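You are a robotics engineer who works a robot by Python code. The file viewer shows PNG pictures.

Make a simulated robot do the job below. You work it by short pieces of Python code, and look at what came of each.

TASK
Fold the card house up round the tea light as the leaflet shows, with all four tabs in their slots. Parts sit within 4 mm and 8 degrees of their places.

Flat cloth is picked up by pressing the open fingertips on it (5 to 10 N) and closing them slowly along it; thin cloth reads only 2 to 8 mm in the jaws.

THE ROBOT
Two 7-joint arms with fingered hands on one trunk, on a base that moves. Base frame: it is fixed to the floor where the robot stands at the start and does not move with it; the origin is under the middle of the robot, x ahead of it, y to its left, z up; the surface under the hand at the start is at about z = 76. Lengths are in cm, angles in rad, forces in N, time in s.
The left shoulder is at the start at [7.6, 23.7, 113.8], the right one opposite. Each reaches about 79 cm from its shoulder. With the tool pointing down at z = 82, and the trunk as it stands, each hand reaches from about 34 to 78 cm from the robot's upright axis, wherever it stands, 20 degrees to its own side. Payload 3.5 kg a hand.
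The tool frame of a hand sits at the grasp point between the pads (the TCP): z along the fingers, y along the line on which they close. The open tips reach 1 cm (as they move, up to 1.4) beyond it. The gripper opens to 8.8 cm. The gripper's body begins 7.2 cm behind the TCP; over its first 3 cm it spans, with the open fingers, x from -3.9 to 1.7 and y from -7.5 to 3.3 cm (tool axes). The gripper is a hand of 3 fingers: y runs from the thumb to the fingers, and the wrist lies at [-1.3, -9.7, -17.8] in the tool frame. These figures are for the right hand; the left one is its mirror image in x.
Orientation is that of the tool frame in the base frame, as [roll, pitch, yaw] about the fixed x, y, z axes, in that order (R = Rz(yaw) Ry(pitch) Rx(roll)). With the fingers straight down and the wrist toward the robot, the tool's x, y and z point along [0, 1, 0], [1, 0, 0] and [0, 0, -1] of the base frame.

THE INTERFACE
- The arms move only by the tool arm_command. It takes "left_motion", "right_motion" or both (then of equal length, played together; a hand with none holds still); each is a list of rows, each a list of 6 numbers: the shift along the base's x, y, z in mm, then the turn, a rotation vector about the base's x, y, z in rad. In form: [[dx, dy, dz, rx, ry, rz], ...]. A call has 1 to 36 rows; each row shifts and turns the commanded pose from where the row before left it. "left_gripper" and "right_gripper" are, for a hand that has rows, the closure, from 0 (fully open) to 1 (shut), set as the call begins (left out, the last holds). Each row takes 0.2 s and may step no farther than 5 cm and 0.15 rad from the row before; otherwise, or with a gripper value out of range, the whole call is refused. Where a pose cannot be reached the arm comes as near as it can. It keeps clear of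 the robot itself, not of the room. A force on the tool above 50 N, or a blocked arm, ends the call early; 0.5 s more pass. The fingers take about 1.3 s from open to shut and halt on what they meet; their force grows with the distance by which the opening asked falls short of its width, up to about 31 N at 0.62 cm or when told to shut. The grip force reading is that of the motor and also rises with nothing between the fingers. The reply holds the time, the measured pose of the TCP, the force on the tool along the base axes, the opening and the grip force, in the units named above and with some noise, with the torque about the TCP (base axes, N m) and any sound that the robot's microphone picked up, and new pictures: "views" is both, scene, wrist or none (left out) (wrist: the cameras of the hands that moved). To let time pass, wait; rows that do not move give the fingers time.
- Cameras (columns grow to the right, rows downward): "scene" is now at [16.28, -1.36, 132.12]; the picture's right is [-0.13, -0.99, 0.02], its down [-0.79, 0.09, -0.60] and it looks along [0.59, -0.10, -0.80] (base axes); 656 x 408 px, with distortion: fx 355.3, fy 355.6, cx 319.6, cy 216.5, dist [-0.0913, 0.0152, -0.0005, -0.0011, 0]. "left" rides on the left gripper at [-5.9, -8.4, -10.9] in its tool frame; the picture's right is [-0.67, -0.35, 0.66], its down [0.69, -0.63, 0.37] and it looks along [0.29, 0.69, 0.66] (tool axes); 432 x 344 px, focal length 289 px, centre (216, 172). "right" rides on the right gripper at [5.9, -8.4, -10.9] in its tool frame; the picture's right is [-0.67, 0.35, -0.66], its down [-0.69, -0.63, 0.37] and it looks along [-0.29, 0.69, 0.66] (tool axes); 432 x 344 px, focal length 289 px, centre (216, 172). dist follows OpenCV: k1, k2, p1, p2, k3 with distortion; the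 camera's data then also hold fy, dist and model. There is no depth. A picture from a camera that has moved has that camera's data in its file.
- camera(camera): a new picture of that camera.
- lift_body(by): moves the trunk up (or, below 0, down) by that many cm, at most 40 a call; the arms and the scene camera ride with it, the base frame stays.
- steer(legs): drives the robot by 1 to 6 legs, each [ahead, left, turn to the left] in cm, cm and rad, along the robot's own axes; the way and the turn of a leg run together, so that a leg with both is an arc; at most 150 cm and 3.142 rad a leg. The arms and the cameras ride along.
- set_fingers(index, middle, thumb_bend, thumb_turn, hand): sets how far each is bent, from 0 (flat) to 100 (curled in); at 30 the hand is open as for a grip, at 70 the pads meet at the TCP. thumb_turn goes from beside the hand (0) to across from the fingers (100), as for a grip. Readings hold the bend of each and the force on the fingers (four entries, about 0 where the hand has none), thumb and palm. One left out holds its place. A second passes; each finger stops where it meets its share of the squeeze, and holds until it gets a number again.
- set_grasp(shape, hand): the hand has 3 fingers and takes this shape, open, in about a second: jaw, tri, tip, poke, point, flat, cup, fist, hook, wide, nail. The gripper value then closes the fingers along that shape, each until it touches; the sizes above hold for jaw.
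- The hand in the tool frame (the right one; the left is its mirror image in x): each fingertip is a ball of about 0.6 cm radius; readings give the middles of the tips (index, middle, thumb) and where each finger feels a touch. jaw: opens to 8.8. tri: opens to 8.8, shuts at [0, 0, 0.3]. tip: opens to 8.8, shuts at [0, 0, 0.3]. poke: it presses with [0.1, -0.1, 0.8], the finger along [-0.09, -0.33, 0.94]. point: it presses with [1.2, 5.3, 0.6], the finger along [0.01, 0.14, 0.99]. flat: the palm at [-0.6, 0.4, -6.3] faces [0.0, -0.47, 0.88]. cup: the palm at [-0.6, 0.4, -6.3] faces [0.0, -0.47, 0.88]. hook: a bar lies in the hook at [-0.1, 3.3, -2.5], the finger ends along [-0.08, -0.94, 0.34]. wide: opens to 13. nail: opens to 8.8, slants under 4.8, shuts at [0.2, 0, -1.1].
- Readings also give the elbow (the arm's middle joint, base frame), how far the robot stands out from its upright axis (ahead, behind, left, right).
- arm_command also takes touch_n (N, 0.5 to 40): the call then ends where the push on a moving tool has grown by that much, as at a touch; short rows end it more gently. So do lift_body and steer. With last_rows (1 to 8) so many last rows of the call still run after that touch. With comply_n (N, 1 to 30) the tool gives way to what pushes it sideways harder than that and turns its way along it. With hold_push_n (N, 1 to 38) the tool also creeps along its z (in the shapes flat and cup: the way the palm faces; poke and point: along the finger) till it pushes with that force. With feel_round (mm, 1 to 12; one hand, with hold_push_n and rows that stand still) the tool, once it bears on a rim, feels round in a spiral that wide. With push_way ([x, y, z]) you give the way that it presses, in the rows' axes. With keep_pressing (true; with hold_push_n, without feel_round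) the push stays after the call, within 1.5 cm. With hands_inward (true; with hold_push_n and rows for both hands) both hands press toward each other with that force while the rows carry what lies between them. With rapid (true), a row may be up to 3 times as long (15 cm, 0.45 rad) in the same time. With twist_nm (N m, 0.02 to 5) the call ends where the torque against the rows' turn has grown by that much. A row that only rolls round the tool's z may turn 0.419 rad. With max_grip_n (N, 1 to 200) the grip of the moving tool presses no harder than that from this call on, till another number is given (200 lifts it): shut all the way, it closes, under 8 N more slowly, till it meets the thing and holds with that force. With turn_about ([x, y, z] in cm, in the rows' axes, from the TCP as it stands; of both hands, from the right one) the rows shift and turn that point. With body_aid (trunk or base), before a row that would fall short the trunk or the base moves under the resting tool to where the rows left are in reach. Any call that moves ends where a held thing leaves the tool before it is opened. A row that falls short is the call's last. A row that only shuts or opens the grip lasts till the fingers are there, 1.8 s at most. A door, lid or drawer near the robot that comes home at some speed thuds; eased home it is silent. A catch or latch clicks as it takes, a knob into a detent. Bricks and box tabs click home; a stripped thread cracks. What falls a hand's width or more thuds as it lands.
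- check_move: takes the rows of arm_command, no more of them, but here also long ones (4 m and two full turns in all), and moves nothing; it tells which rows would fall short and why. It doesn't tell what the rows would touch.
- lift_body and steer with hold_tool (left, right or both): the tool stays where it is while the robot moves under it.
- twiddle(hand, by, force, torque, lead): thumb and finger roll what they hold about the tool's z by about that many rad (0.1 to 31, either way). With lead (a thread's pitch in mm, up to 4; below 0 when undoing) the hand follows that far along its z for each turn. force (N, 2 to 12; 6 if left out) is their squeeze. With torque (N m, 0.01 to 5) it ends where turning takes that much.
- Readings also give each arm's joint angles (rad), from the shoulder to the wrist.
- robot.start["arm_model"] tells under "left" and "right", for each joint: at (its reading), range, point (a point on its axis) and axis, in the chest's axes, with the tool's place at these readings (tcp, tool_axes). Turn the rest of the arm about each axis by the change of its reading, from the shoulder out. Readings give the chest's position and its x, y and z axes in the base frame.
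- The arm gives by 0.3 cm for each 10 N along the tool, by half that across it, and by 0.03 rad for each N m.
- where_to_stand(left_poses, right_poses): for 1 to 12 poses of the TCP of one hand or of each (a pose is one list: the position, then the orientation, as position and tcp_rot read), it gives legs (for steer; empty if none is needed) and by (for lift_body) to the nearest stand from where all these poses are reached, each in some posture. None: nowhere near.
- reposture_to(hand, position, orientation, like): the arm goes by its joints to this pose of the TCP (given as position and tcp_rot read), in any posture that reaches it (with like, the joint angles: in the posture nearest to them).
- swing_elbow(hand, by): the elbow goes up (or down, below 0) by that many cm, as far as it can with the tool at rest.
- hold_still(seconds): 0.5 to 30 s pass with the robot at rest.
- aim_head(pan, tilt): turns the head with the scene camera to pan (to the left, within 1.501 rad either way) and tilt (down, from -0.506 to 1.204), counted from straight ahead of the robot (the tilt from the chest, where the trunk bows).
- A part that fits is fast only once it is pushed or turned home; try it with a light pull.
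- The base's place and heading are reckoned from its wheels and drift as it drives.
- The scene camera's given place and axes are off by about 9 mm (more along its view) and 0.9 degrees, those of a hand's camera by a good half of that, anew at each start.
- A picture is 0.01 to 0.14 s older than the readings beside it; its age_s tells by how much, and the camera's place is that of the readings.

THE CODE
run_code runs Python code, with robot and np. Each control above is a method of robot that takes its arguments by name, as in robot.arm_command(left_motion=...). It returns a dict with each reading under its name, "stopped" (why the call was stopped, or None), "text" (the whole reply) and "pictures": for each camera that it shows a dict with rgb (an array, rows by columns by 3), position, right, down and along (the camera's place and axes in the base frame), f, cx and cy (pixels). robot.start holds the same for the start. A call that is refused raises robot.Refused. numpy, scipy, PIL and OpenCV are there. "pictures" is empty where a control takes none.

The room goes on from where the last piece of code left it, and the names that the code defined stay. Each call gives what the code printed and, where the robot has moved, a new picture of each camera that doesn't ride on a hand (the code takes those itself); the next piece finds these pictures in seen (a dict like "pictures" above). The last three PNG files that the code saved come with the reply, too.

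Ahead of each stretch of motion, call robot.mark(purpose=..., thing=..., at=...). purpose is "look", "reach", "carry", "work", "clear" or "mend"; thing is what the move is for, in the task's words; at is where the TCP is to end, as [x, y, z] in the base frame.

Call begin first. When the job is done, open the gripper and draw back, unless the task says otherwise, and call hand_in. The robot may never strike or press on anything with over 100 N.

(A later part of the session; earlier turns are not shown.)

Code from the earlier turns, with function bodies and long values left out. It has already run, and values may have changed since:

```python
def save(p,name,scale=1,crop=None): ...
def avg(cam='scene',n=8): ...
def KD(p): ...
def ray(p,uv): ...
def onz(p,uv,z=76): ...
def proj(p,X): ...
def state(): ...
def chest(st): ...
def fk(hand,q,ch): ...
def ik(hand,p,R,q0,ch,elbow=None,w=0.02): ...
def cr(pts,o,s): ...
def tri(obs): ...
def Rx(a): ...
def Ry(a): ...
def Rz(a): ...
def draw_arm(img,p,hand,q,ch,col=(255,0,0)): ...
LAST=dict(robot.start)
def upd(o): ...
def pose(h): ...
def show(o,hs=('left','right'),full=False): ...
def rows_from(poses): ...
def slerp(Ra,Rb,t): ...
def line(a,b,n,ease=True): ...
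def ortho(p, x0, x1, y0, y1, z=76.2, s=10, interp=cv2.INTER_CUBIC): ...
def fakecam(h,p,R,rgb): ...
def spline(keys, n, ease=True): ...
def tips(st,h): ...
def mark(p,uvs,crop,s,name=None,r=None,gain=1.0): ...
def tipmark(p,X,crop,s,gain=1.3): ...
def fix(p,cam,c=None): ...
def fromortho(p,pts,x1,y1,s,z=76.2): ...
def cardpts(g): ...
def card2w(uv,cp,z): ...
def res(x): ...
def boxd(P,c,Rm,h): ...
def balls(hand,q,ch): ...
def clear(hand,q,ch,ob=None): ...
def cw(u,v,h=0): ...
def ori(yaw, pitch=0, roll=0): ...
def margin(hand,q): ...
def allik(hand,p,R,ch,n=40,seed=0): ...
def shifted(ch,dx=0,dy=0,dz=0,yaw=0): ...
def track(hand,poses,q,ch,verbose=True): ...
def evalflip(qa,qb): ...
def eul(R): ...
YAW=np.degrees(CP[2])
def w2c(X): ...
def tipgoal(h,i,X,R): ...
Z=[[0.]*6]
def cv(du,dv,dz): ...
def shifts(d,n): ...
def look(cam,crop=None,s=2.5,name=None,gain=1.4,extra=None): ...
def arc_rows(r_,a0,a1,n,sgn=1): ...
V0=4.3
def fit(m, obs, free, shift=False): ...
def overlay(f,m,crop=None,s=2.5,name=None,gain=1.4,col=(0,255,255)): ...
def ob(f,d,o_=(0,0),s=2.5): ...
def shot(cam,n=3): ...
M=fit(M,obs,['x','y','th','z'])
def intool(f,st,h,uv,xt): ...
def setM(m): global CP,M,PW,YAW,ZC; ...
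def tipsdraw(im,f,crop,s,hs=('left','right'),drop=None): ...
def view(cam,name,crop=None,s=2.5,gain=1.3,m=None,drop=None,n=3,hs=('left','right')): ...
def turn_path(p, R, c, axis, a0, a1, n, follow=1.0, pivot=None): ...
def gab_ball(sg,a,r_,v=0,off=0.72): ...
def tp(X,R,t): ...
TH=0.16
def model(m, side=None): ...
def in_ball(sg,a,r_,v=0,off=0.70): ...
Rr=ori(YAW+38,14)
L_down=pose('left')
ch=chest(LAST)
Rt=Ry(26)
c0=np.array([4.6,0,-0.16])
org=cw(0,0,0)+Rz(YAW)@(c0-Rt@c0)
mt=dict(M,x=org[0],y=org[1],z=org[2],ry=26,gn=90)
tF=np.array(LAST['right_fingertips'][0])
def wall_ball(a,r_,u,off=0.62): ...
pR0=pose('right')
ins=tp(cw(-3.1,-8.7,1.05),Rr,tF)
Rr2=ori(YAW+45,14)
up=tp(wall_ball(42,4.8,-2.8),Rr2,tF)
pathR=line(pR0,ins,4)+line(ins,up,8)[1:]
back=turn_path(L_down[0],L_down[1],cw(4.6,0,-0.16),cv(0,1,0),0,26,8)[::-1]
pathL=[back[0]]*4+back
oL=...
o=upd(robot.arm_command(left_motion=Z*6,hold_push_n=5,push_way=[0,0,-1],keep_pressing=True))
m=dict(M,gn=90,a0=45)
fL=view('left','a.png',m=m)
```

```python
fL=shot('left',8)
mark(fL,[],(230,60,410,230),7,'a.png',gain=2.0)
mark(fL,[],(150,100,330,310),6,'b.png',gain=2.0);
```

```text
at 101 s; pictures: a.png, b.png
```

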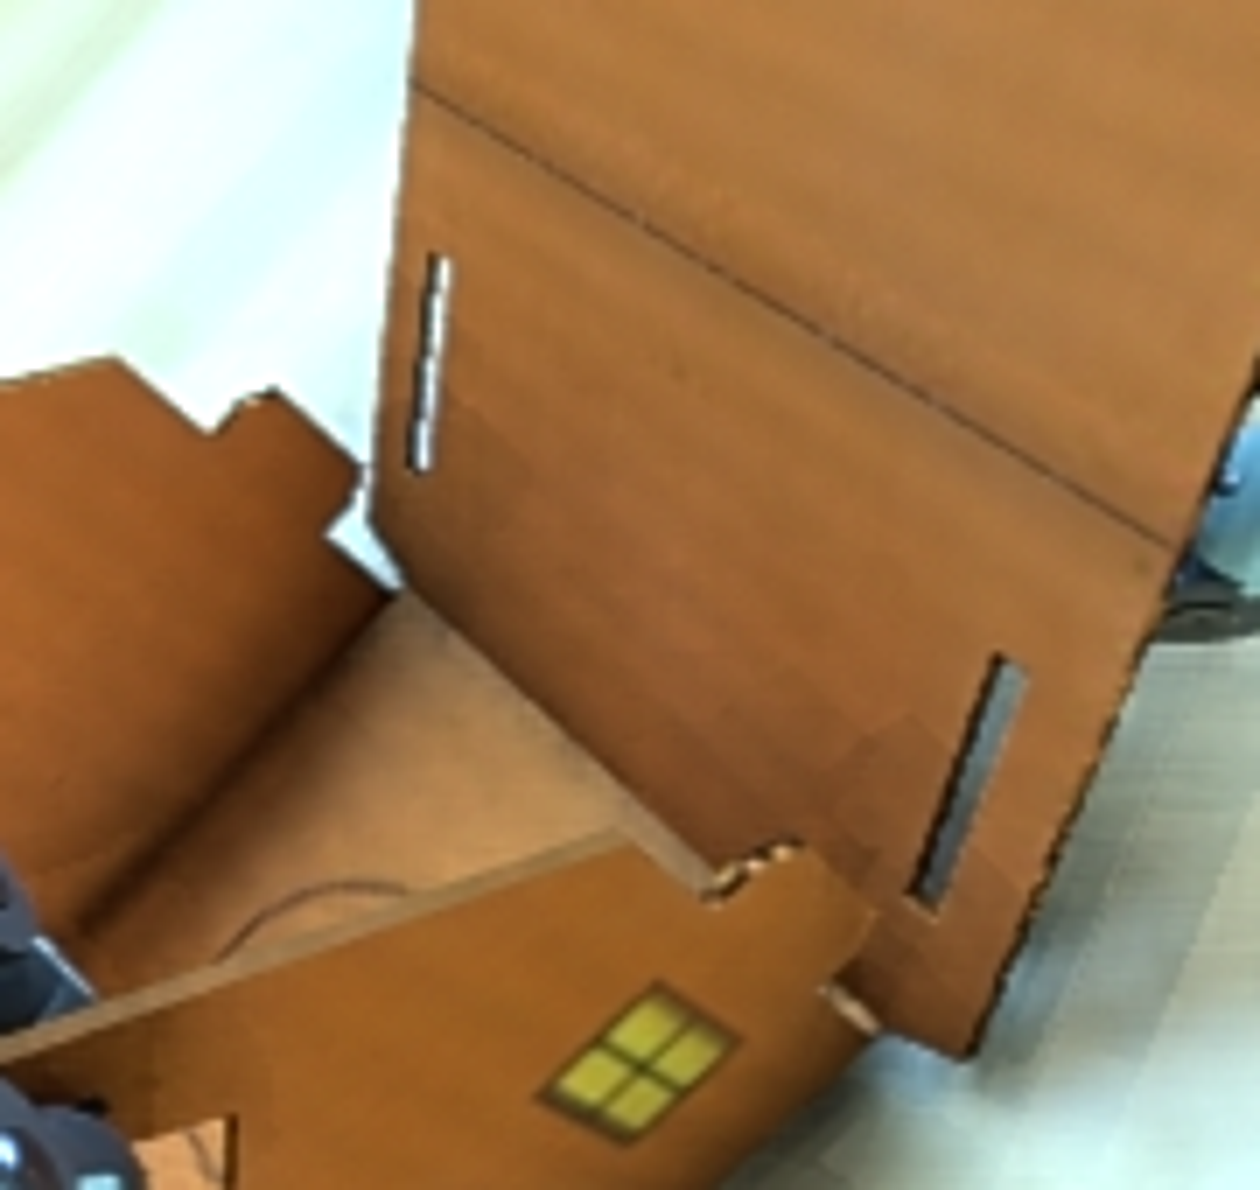

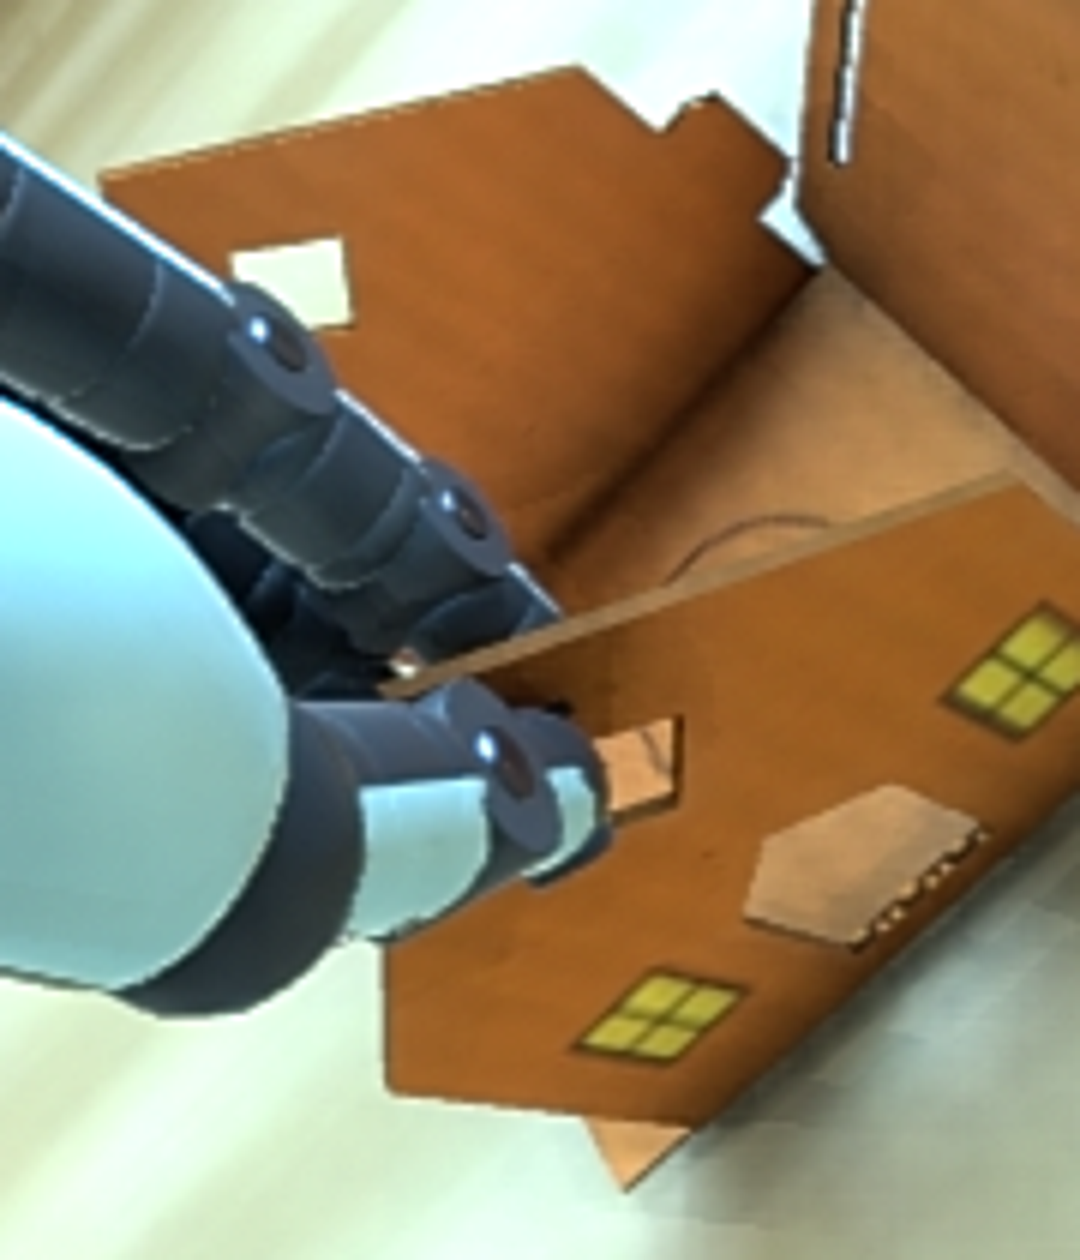

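```python
oA=ob(fL,dict(feR=(113,366),fT5=(205,442),fT0=(324,540),hfR=(400,593),sf=(369,521),c1f=(411,80),c1n=(1171,549),sn=(962,1057),Sf0=(418,470),Sf1=(440,254),Sn0=(920,906),Sn1=(1013,661),neR=(628,838),nT5=(712,908),nT3=(812,856),nT2=(878,913),nT0=(820,992)),(230,60),7)
oB=ob(fL,dict(ft=(99,182),neL=(391,1089),fln=(626,1186),nt=(385,699),fD0=(354,328),fD2=(230,255),nD0=(677,805),nD3=(685,715)),(150,100),6)
m=fit(dict(M,gn=90,a0=48),oA+oB,['x','y','z','th','rx','ry','gn','gf','a0'])
m2=fit(dict(M,gn=90,a0=48),oA+oB,['x','y','z','th','rx','gn','gf','a0'])
m3=fit(dict(M,gn=90,a0=48),oA+oB,['x','y','z','th','gn','gf','a0'])
```

```text
{'x': 49.55, 'y': 19.52, 'z': 76.33, 'th': -5.67, 'rx': -0.7, 'ry': -0.74, 'gn': 88.86, 'gf': 89.99, 'a0': 48.35} res [ 0.9 -1.1  0.9 -1.   0.8 -1.   0.3  0.  -0.7  0.3 -0.4 -0.3  0.6 -0.4 -0.7  0.6 -0.7  0.9 -0.2  0.3 -0.   0.3 -0.   0.1 -0.3  0.2  0.1 -0.1 -1.2 -0.5 -0.9
  0.1 -0.2 -0.3 -0.4 -0.7  0.6  0.4  0.5  1.   0.1  0.1  0.2 -0.2  1.1  0.6  0.7 -0.  -0.6  0.6]
{'x': 49.52, 'y': 19.52, 'z': 76.33, 'th': -5.64, 'rx': -0.7, 'gn': 88.11, 'gf': 90.0, 'a0': 48.26} res [ 1.  -1.   1.1 -0.8  1.2 -0.7  0.8  0.5 -0.2  0.7 -0.1  0.  -0.  -1.4 -0.7  0.5 -0.3  1.3  0.1  0.6 -0.1  0.1 -0.4 -0.6 -0.3  0.2  0.1 -0.1 -1.2 -0.6 -0.8
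  0.1 -0.2 -0.3 -0.2 -1.1  0.3  0.8  0.4  1.3 -0.4  0.2  0.4 -0.2  1.3  0.4  0.5  0.1 -0.8  0.7]
{'x': 49.52, 'y': 19.57, 'z': 76.41, 'th': -5.55, 'gn': 87.78, 'gf': 90.74, 'a0': 48.35} res [ 1.5 -1.   1.3 -0.7  0.9 -0.4  0.2  0.7 -0.7  1.  -0.1  0.1  0.3 -1.5 -1.1  0.8 -0.7  1.5  0.   0.7 -0.4  0.3 -0.4 -0.5  0.4 -0.   0.5 -0.1 -0.8 -0.5 -0.9
  0.3 -0.3 -0.1  0.1 -1.5 -0.5  0.9 -1.   1.7  0.2 -0.5  0.3 -0.3  1.4  0.2  0.6 -0.  -0.4  0.5]
at 101 s; pictures: none, as the robot has not moved
```

```python
m['rx']=0; m['ry']=0; m['z']=76.25; setM(m)
print(w2c(tips(LAST,'right')),w2c(tips(LAST,'left')))
o=upd(robot.arm_command(left_motion=shifts(cv(0.2,0,0),2)+Z*2,hold_push_n=6,push_way=[0,0,-1],keep_pressing=True)); show(o,('left',))
print(w2c(tips(LAST,'left')))
Rr3=ori(YAW+52,14); p_,R_=pose('right'); tF=np.array(LAST['right_fingertips'][0])
n=6
path=[(p_,R_)]+[tp(wall_ball(42+(66-42)*i/n,4.8,-2.9+0.4*i/n),slerp(R_,Rr3,i/n),tF) for i in range(1,n+1)]
robot.mark(purpose='work',thing='side wall of the card house',at=list(path[-1][0]))
o=upd(robot.arm_command(right_motion=rows_from(path))); show(o)
print(w2c(tips(LAST,'right')),w2c(tips(LAST,'left')))
fL=shot('left',8)
mark(fL,[],(230,60,410,230),7,'a.png',gain=2.0)
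mark(fL,[],(150,100,330,310),6,'b.png',gain=2.0);
fR=view('right','c.png',m=dict(M,a0=66,gn=90))
```

```text
[[-3.381 -7.878  2.734]
 [-1.409 -8.617  2.617]
 [-7.844 -8.64   3.717]] [[-3.623 -0.407  8.379]
 [-3.703  1.08   8.354]
 [-4.614  0.113  8.498]]
t 101.8 stopped None
left pos [45.91, 20.09, 85.0] rot [3.137, -0.004, 1.411] F [-0.2, -0.3, 6.9] open 0.0 grip 10.0 ff [7.0, 4.2, 0.1, 0.1, 11.1, 0.0] elbow [10.79, 32.36, 93.23] q [0.218, 0.316, -0.208, 1.962, 0.714, -1.642, 0.714]
  | left joints allow a turn about the tool's z of: [4.887, -0.873]
[[-3.189 -0.425  8.45 ]
 [-3.268  1.063  8.425]
 [-4.18   0.096  8.567]]
t 103.6 stopped None
left pos [45.91, 20.09, 84.99] rot [3.139, -0.004, 1.411] F [-0.5, 0.3, 6.2] open 0.0 grip 10.0 ff [6.9, 4.4, 0.0, 0.1, 11.4, 0.0] elbow [10.69, 32.63, 93.4] q [0.218, 0.316, -0.209, 1.958, 0.712, -1.639, 0.712]
right pos [42.01, 7.0, 76.51] rot [2.898, 0.001, 2.383] F [-0.5, -0.7, -0.2] open 8.08 grip 0.0 ff [0.5, 0.0, 0.1, 0.1, 0.0, 0.1] elbow [33.04, -24.7, 111.43] q [1.304, 0.33, -1.995, 1.531, 0.052, -0.773, 2.119]
  | right joints allow a turn about the tool's z of: [1.745, -2.443]
[[-2.505 -6.776  4.568]
 [-0.47  -7.14   4.149]
 [-6.79  -8.351  5.253]] [[-3.19  -0.425  8.439]
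 [-3.269  1.063  8.414]
 [-4.18   0.096  8.558]]
at 104 s; pictures: scene, a.png, b.png, c.png
```

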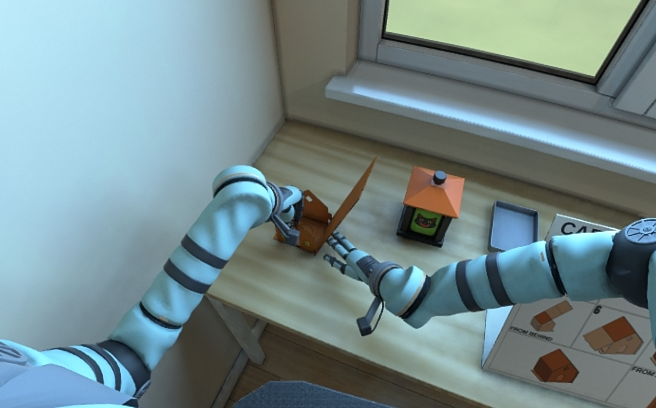

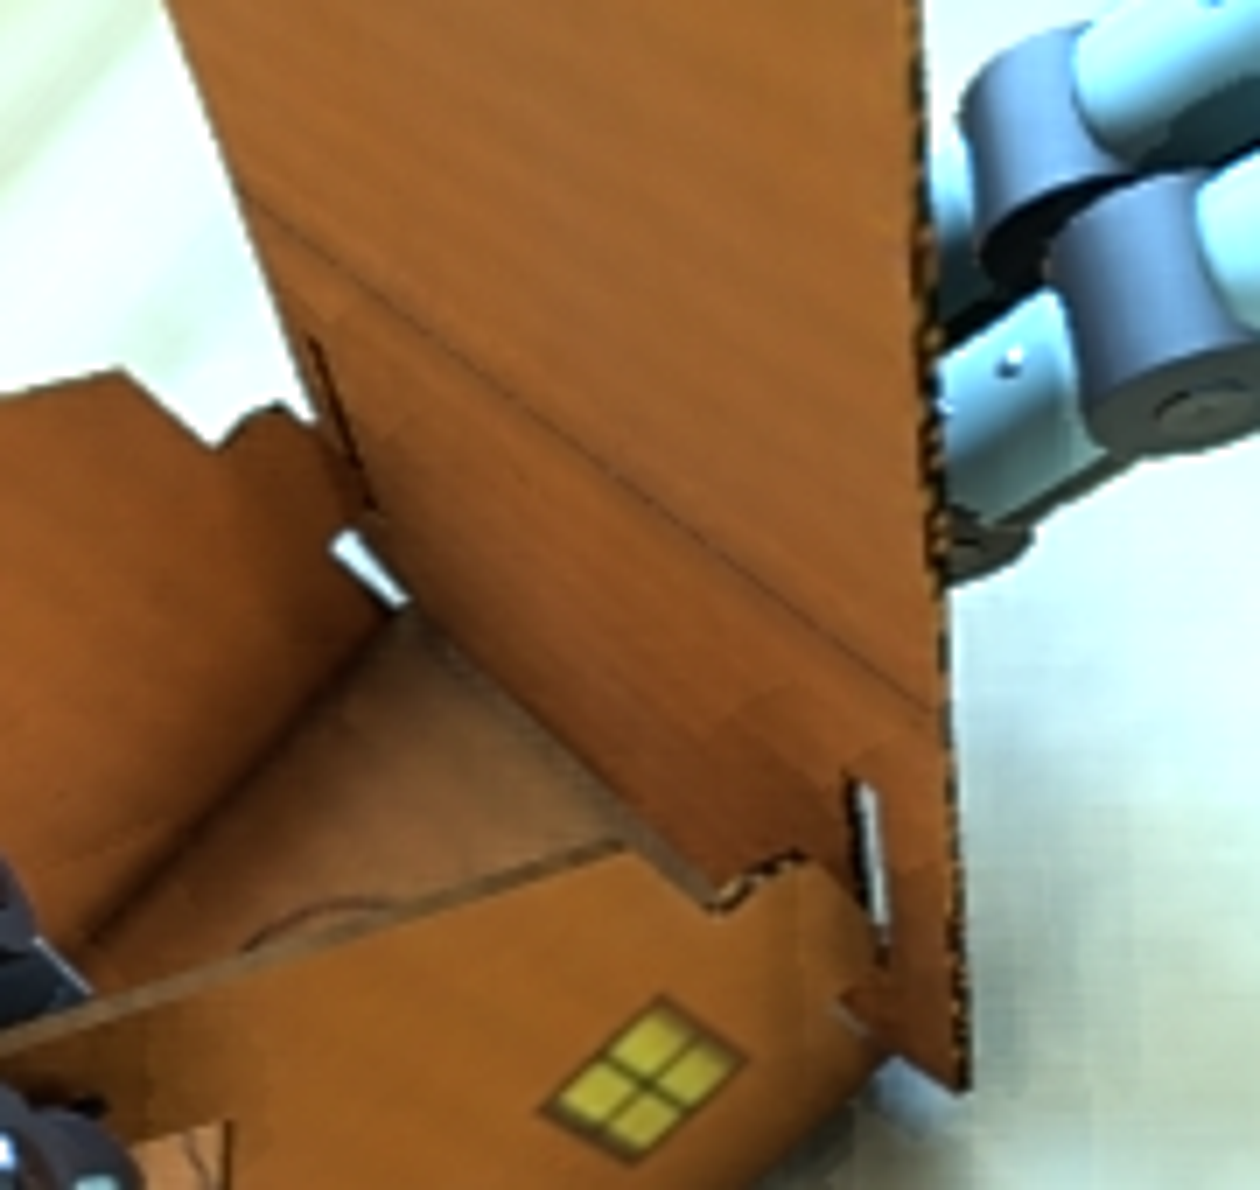

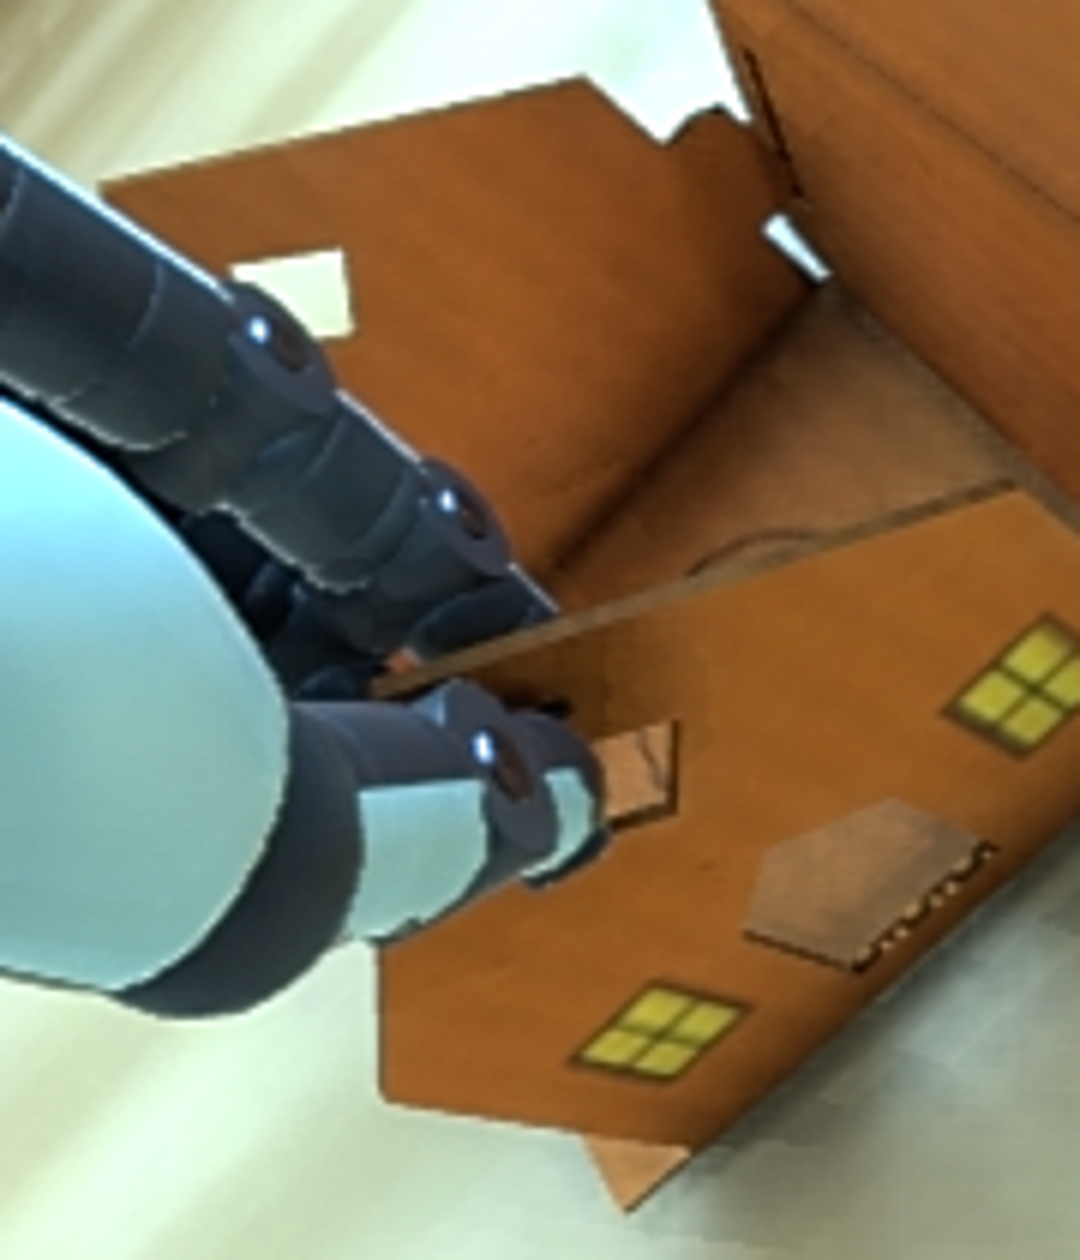

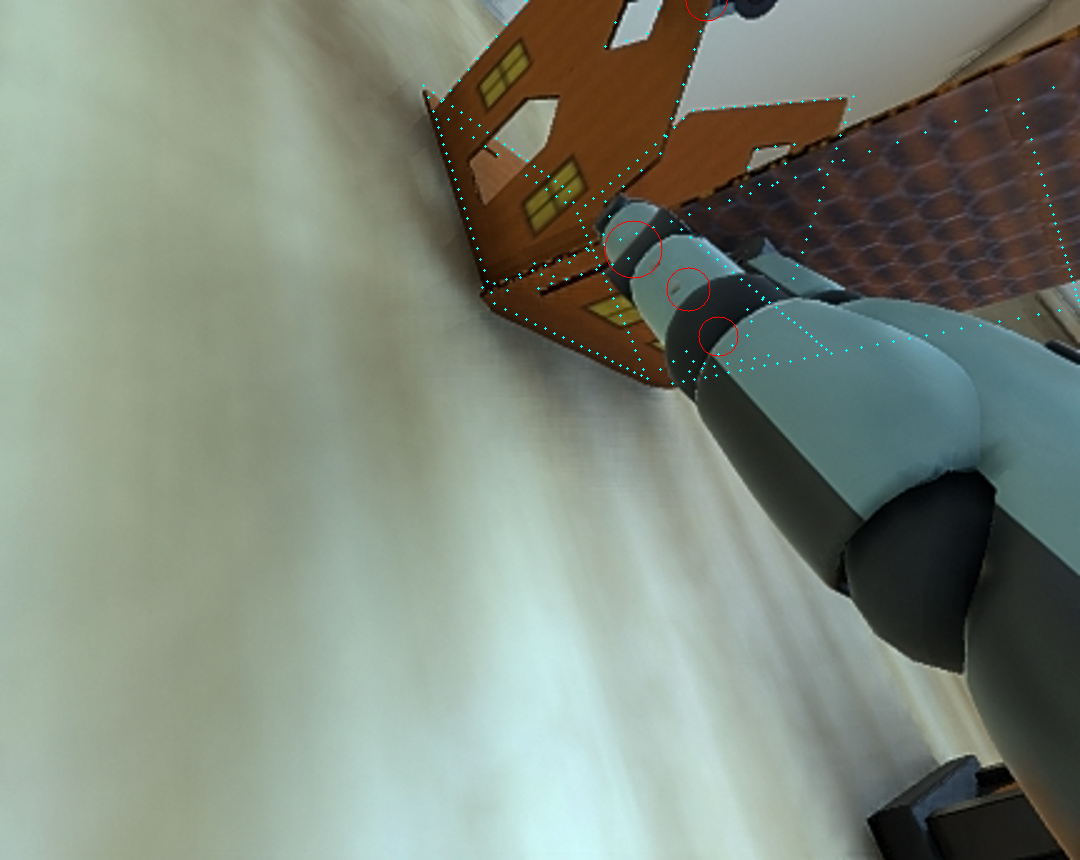

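```python
oA=ob(fL,dict(feR=(118,377),fT5=(212,455),fT0=(329,552),hfR=(405,607),c1f=(241,196),c1n=(935,716),sn=(955,1088),Sf0=(377,512),Sf1=(314,338),Sn0=(884,962),Sn1=(858,783),neR=(628,850),nT5=(718,918),nT3=(818,868)),(230,60),7)
oB=ob(fL,dict(ft=(99,191),neL=(385,1100),fln=(626,1208),nt=(378,697),fD0=(355,336),fD2=(230,265),nD0=(675,813),nD3=(681,720)),(150,100),6)
m=fit(dict(M,gn=90,a0=70),oA+oB,['x','y','z','th','rx','ry','gn','gf','a0'])
m['rx']=0; m['ry']=0; m['z']=76.25; setM(m)
T0=w2c(tips(LAST,'right'))[0]; print(T0)
a0=np.radians(m['a0']); print('ball offset',(-V0-T0[1])*np.sin(a0)-(T0[2]+.08)*np.cos(a0))
p_,R_=pose('right')
d=cv(0,1.0,0.15)
robot.mark(purpose='work',thing='side wall onto the gable tabs',at=list(p_+d))
o=upd(robot.arm_command(right_motion=shifts(d,5),touch_n=3)); show(o)
print(w2c(tips(LAST,'right')),w2c(tips(LAST,'left')))
fL=shot('left',8)
mark(fL,[],(230,60,410,230),7,'a.png',gain=2.0)
fR=view('right','c.png',(160,30,320,170),7,m=dict(M,a0=82,gn=90),hs=())
```

```text
{'x': 49.6, 'y': 19.56, 'z': 76.43, 'th': -5.5, 'rx': -0.38, 'ry': -0.91, 'gn': 90.77, 'gf': 89.27, 'a0': 69.51} res [ 0.7 -0.8  0.5 -0.8  0.7 -0.4  0.2  0.4 -1.5 -2.   0.2 -0.3 -0.4  1.4 -0.5  0.8  0.1 -0.  -1.3  0.5  0.1 -0.5 -0.3  0.  -0.3  0.6 -1.5  0.  -0.4 -0.9  1.1
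 -0.1  0.9  1.   0.3 -0.4  0.1  0.3  1.1  0.5  0.8 -0.1 -0.3  0.7]
[-2.568 -6.813  4.568]
ball offset 0.7270432629466494
t 106.0 stopped None
left pos [45.9, 20.11, 84.99] rot [3.139, -0.004, 1.411] F [-0.4, -0.4, 6.3] open 0.0 grip 9.6 ff [7.0, 4.4, 0.0, 0.1, 11.4, 0.0] elbow [10.69, 32.63, 93.4] q [0.218, 0.316, -0.209, 1.958, 0.712, -1.639, 0.712]
right pos [42.15, 8.08, 76.72] rot [2.898, 0.001, 2.383] F [0.1, -1.5, 0.4] open 8.08 grip 0.0 ff [0.6, 0.1, 0.0, 0.0, 0.0, 0.1] elbow [33.18, -23.64, 111.35] q [1.307, 0.304, -1.988, 1.503, 0.073, -0.768, 2.107]
  | right joints allow a turn about the tool's z of: [1.571, -2.269]
[[-2.644 -5.739  4.48 ]
 [-0.498 -6.094  4.359]
 [-6.821 -7.287  5.463]] [[-3.246 -0.441  8.439]
 [-3.321  1.047  8.414]
 [-4.235  0.083  8.558]]
at 106 s; pictures: scene, a.png, c.png
```

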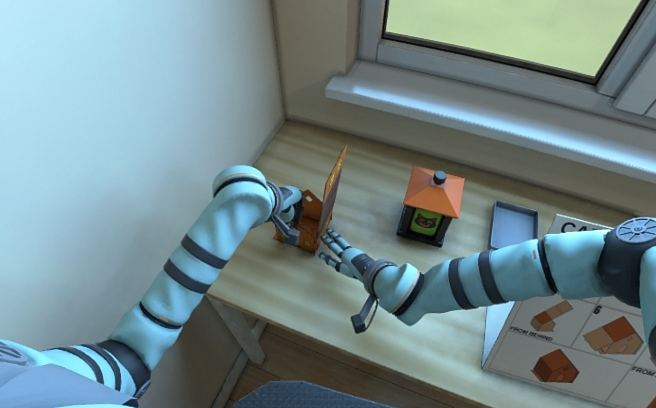

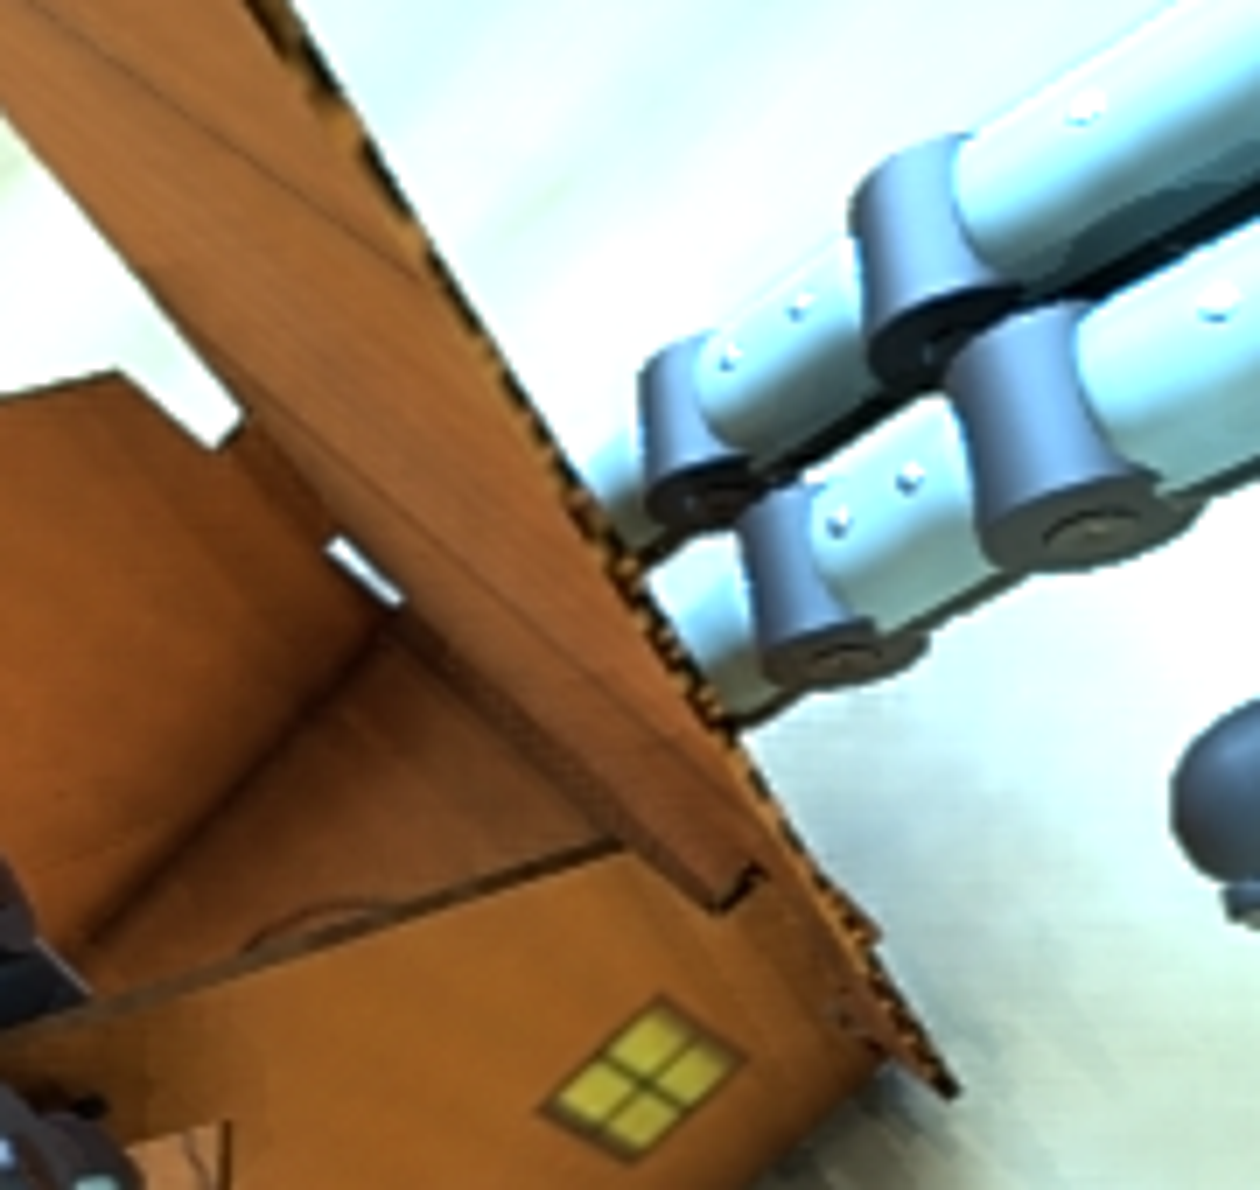

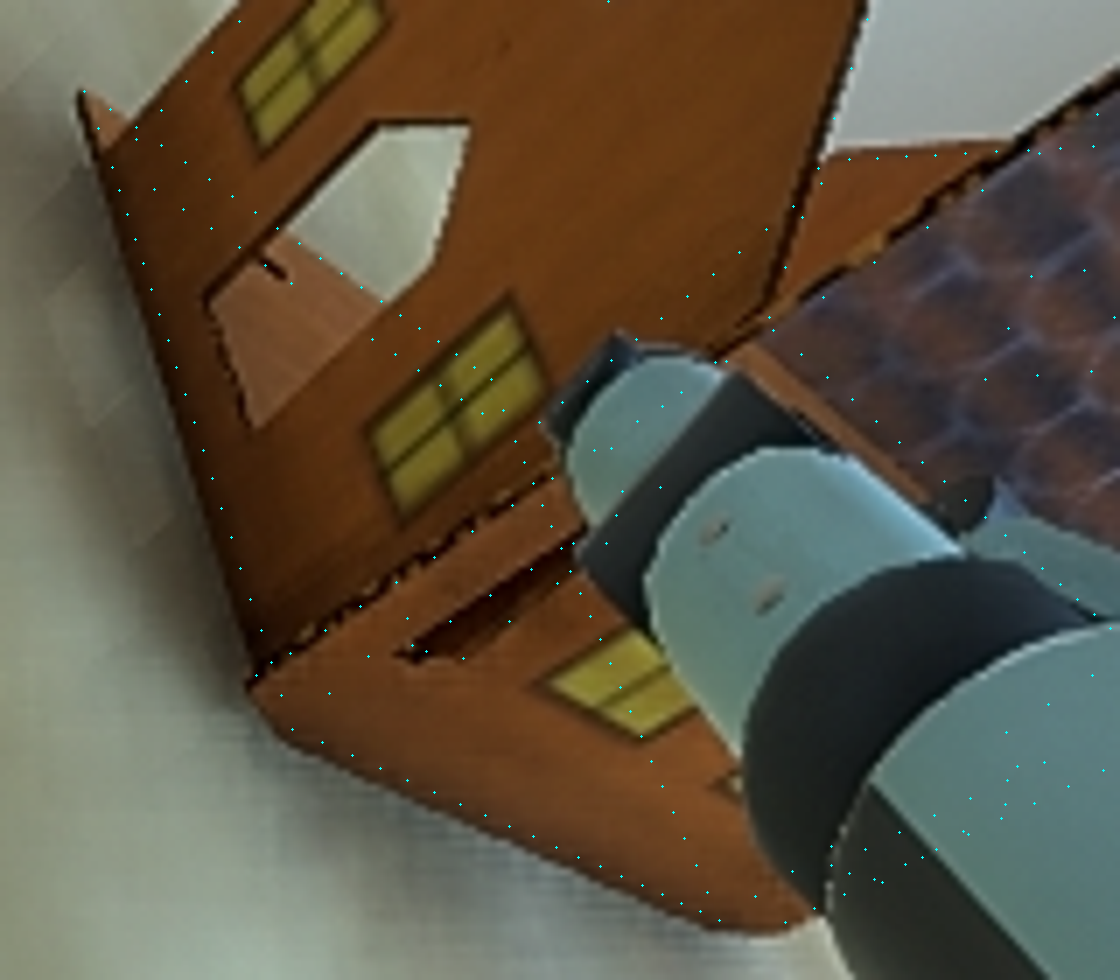

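```python
p_,R_=pose('right'); d=cv(0,1.2,0.05)
robot.mark(purpose='work',thing='side wall onto the gable tabs',at=list(p_+d*0.8))
o=upd(robot.arm_command(right_motion=shifts(d,8),touch_n=2.5)); show(o)
print(w2c(tips(LAST,'right')),w2c(tips(LAST,'left')))
fL=shot('left',8)
mark(fL,[],(200,30,410,240),6,'a.png',gain=2.0)
fS=view('scene','c.png',(250,130,400,290),7,m=dict(M,a0=90,gn=90),hs=())
```

```text
t 107.7 stopped stopped in row 6 (right hand): the force on the tool changed by as much as was asked; the commanded pose now lies on the row's line, as far along as the tool got
left pos [45.9, 20.12, 84.98] rot [3.139, -0.004, 1.411] F [0.3, -0.9, 6.2] open 0.0 grip 10.4 ff [7.0, 4.4, 0.0, 0.0, 11.6, 0.0] elbow [10.69, 32.63, 93.4] q [0.218, 0.316, -0.209, 1.958, 0.712, -1.639, 0.712]
right pos [42.1, 8.65, 76.66] rot [2.897, 0.003, 2.382] F [-0.3, 0.1, 0.5] open 0.01 grip 0.1 ff [0.5, 0.0, 0.1, 0.1, 0.1, 0.1] elbow [33.1, -23.13, 111.24] q [1.307, 0.286, -1.981, 1.489, 0.087, -0.768, 2.096]
  | right joints allow a turn about the tool's z of: [1.571, -2.094]
  | stopped in row 6 (right hand): the force on the tool changed by as much as was asked; the commanded pose now lies on the row's line, as far along as the tool got
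[[-2.705 -5.464  3.934]
 [-0.605 -5.536  4.309]
 [-6.931 -6.722  5.4  ]] [[-3.247 -0.431  8.429]
 [-3.322  1.057  8.404]
 [-4.236  0.093  8.548]]
at 108 s; pictures: scene, a.png, c.png
```

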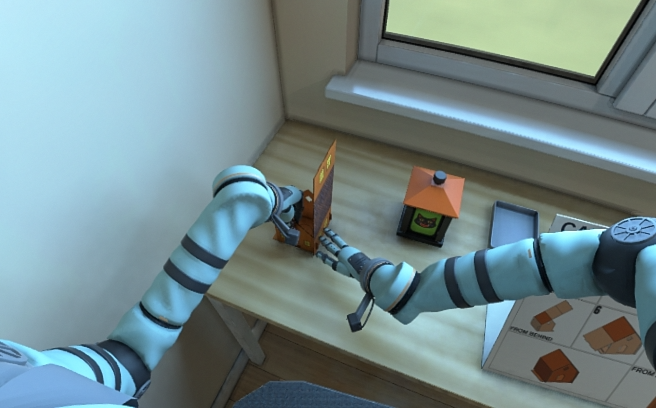

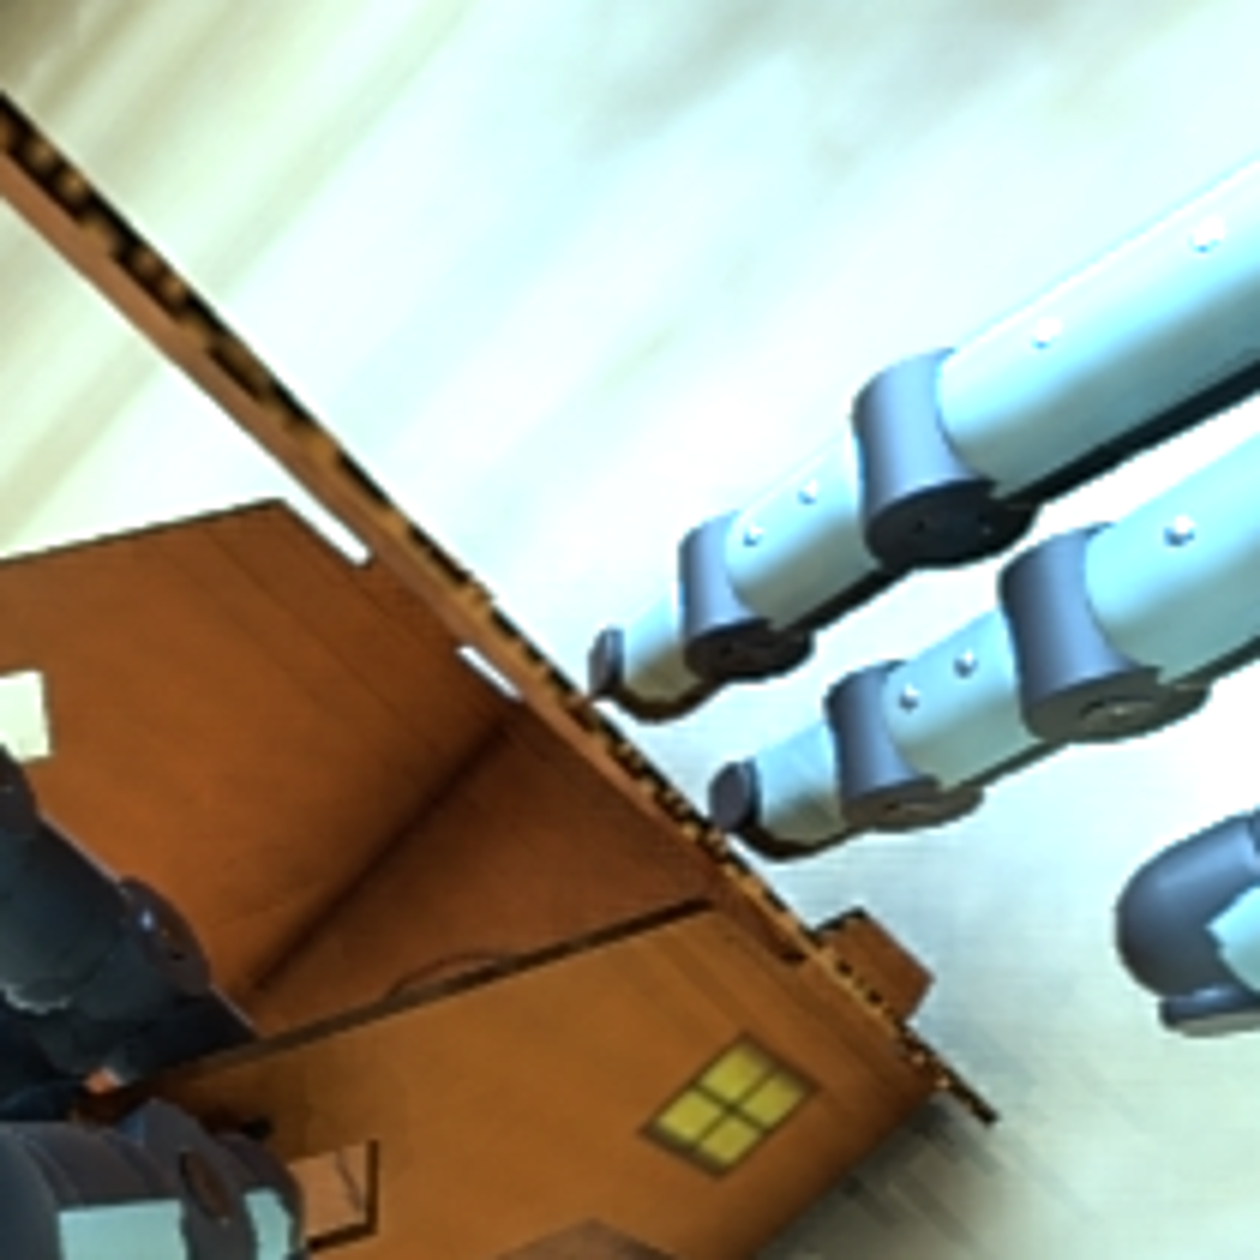

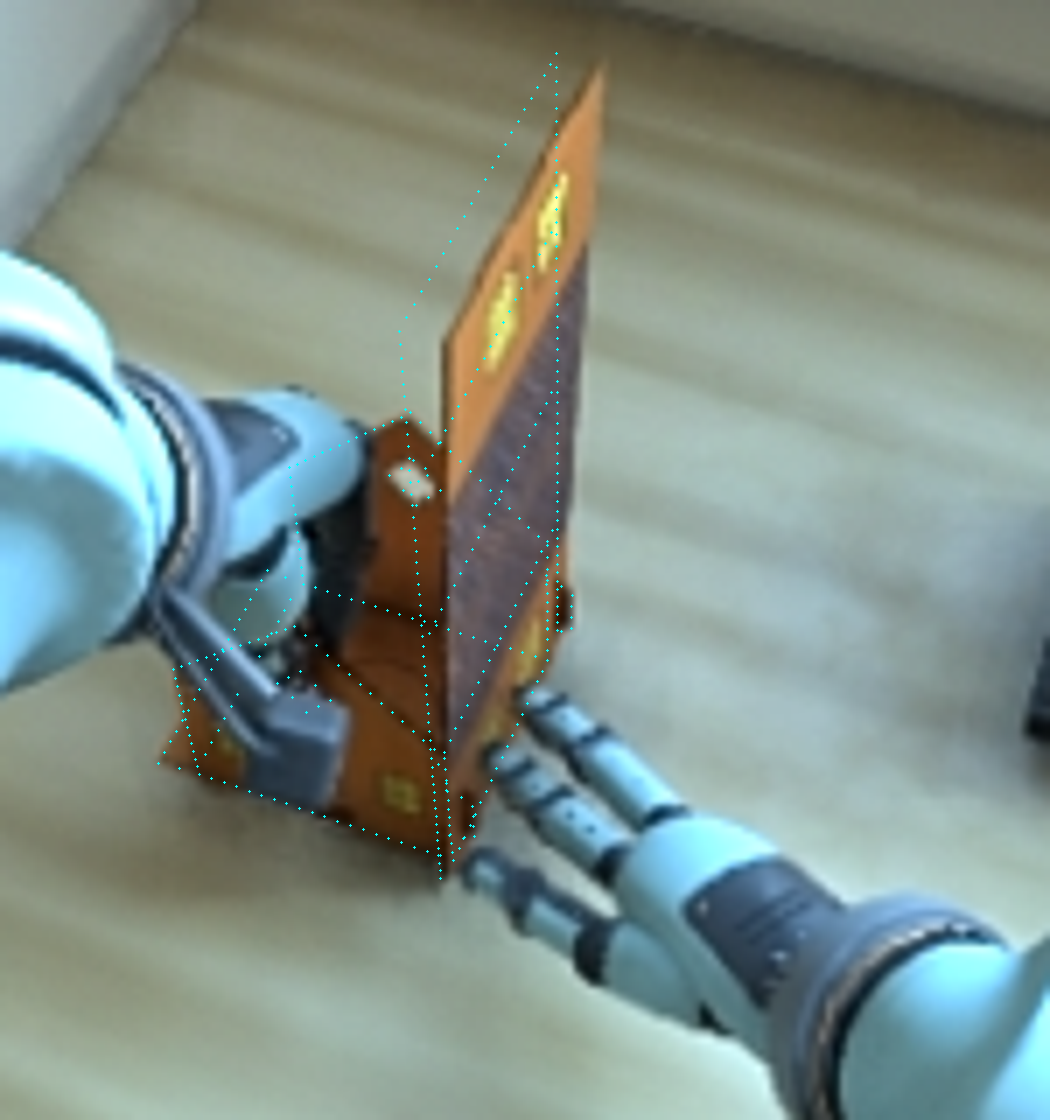

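```python
p_,R_=pose('right'); d=cv(0,0.9,0.0)
o=upd(robot.arm_command(right_motion=shifts(d,6),touch_n=6)); show(o)
print(w2c(tips(LAST,'right')),w2c(tips(LAST,'left')))
fL=shot('left',8)
mark(fL,[],(200,30,410,240),6,'a.png',gain=2.0)
fS=view('scene','c.png',(250,130,400,290),7,m=dict(M,a0=90,gn=90),hs=())
```

```text
t 109.7 stopped stopped in row 6 (right hand): the force on the tool changed by as much as was asked; the commanded pose now lies on the row's line, as far along as the tool got
left pos [45.89, 20.34, 84.88] rot [3.139, -0.009, 1.411] F [0.3, 5.4, 6.3] open 0.0 grip 10.1 ff [7.8, 2.5, 0.1, 0.0, 10.7, 0.0] elbow [10.83, 32.44, 93.37] q [0.216, 0.318, -0.208, 1.958, 0.712, -1.641, 0.712]
right pos [42.34, 9.25, 76.67] rot [2.899, -0.003, 2.373] F [0.0, -6.5, 0.2] open 8.06 grip 0.1 ff [6.8, 0.1, 0.1, 0.0, 0.0, 0.0] elbow [32.82, -22.73, 110.94] q [1.302, 0.271, -1.972, 1.468, 0.101, -0.768, 2.091]
  | right joints allow a turn about the tool's z of: [1.571, -2.094]
  | stopped in row 6 (right hand): the force on the tool changed by as much as was asked; the commanded pose now lies on the row's line, as far along as the tool got
[[-2.206 -4.666  4.838]
 [-0.346 -4.976  4.297]
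 [-6.677 -6.108  5.423]] [[-3.35   0.055  8.168]
 [-3.365  1.247  8.339]
 [-4.382  0.541  8.309]]
at 110 s; pictures: scene, a.png, c.png
```

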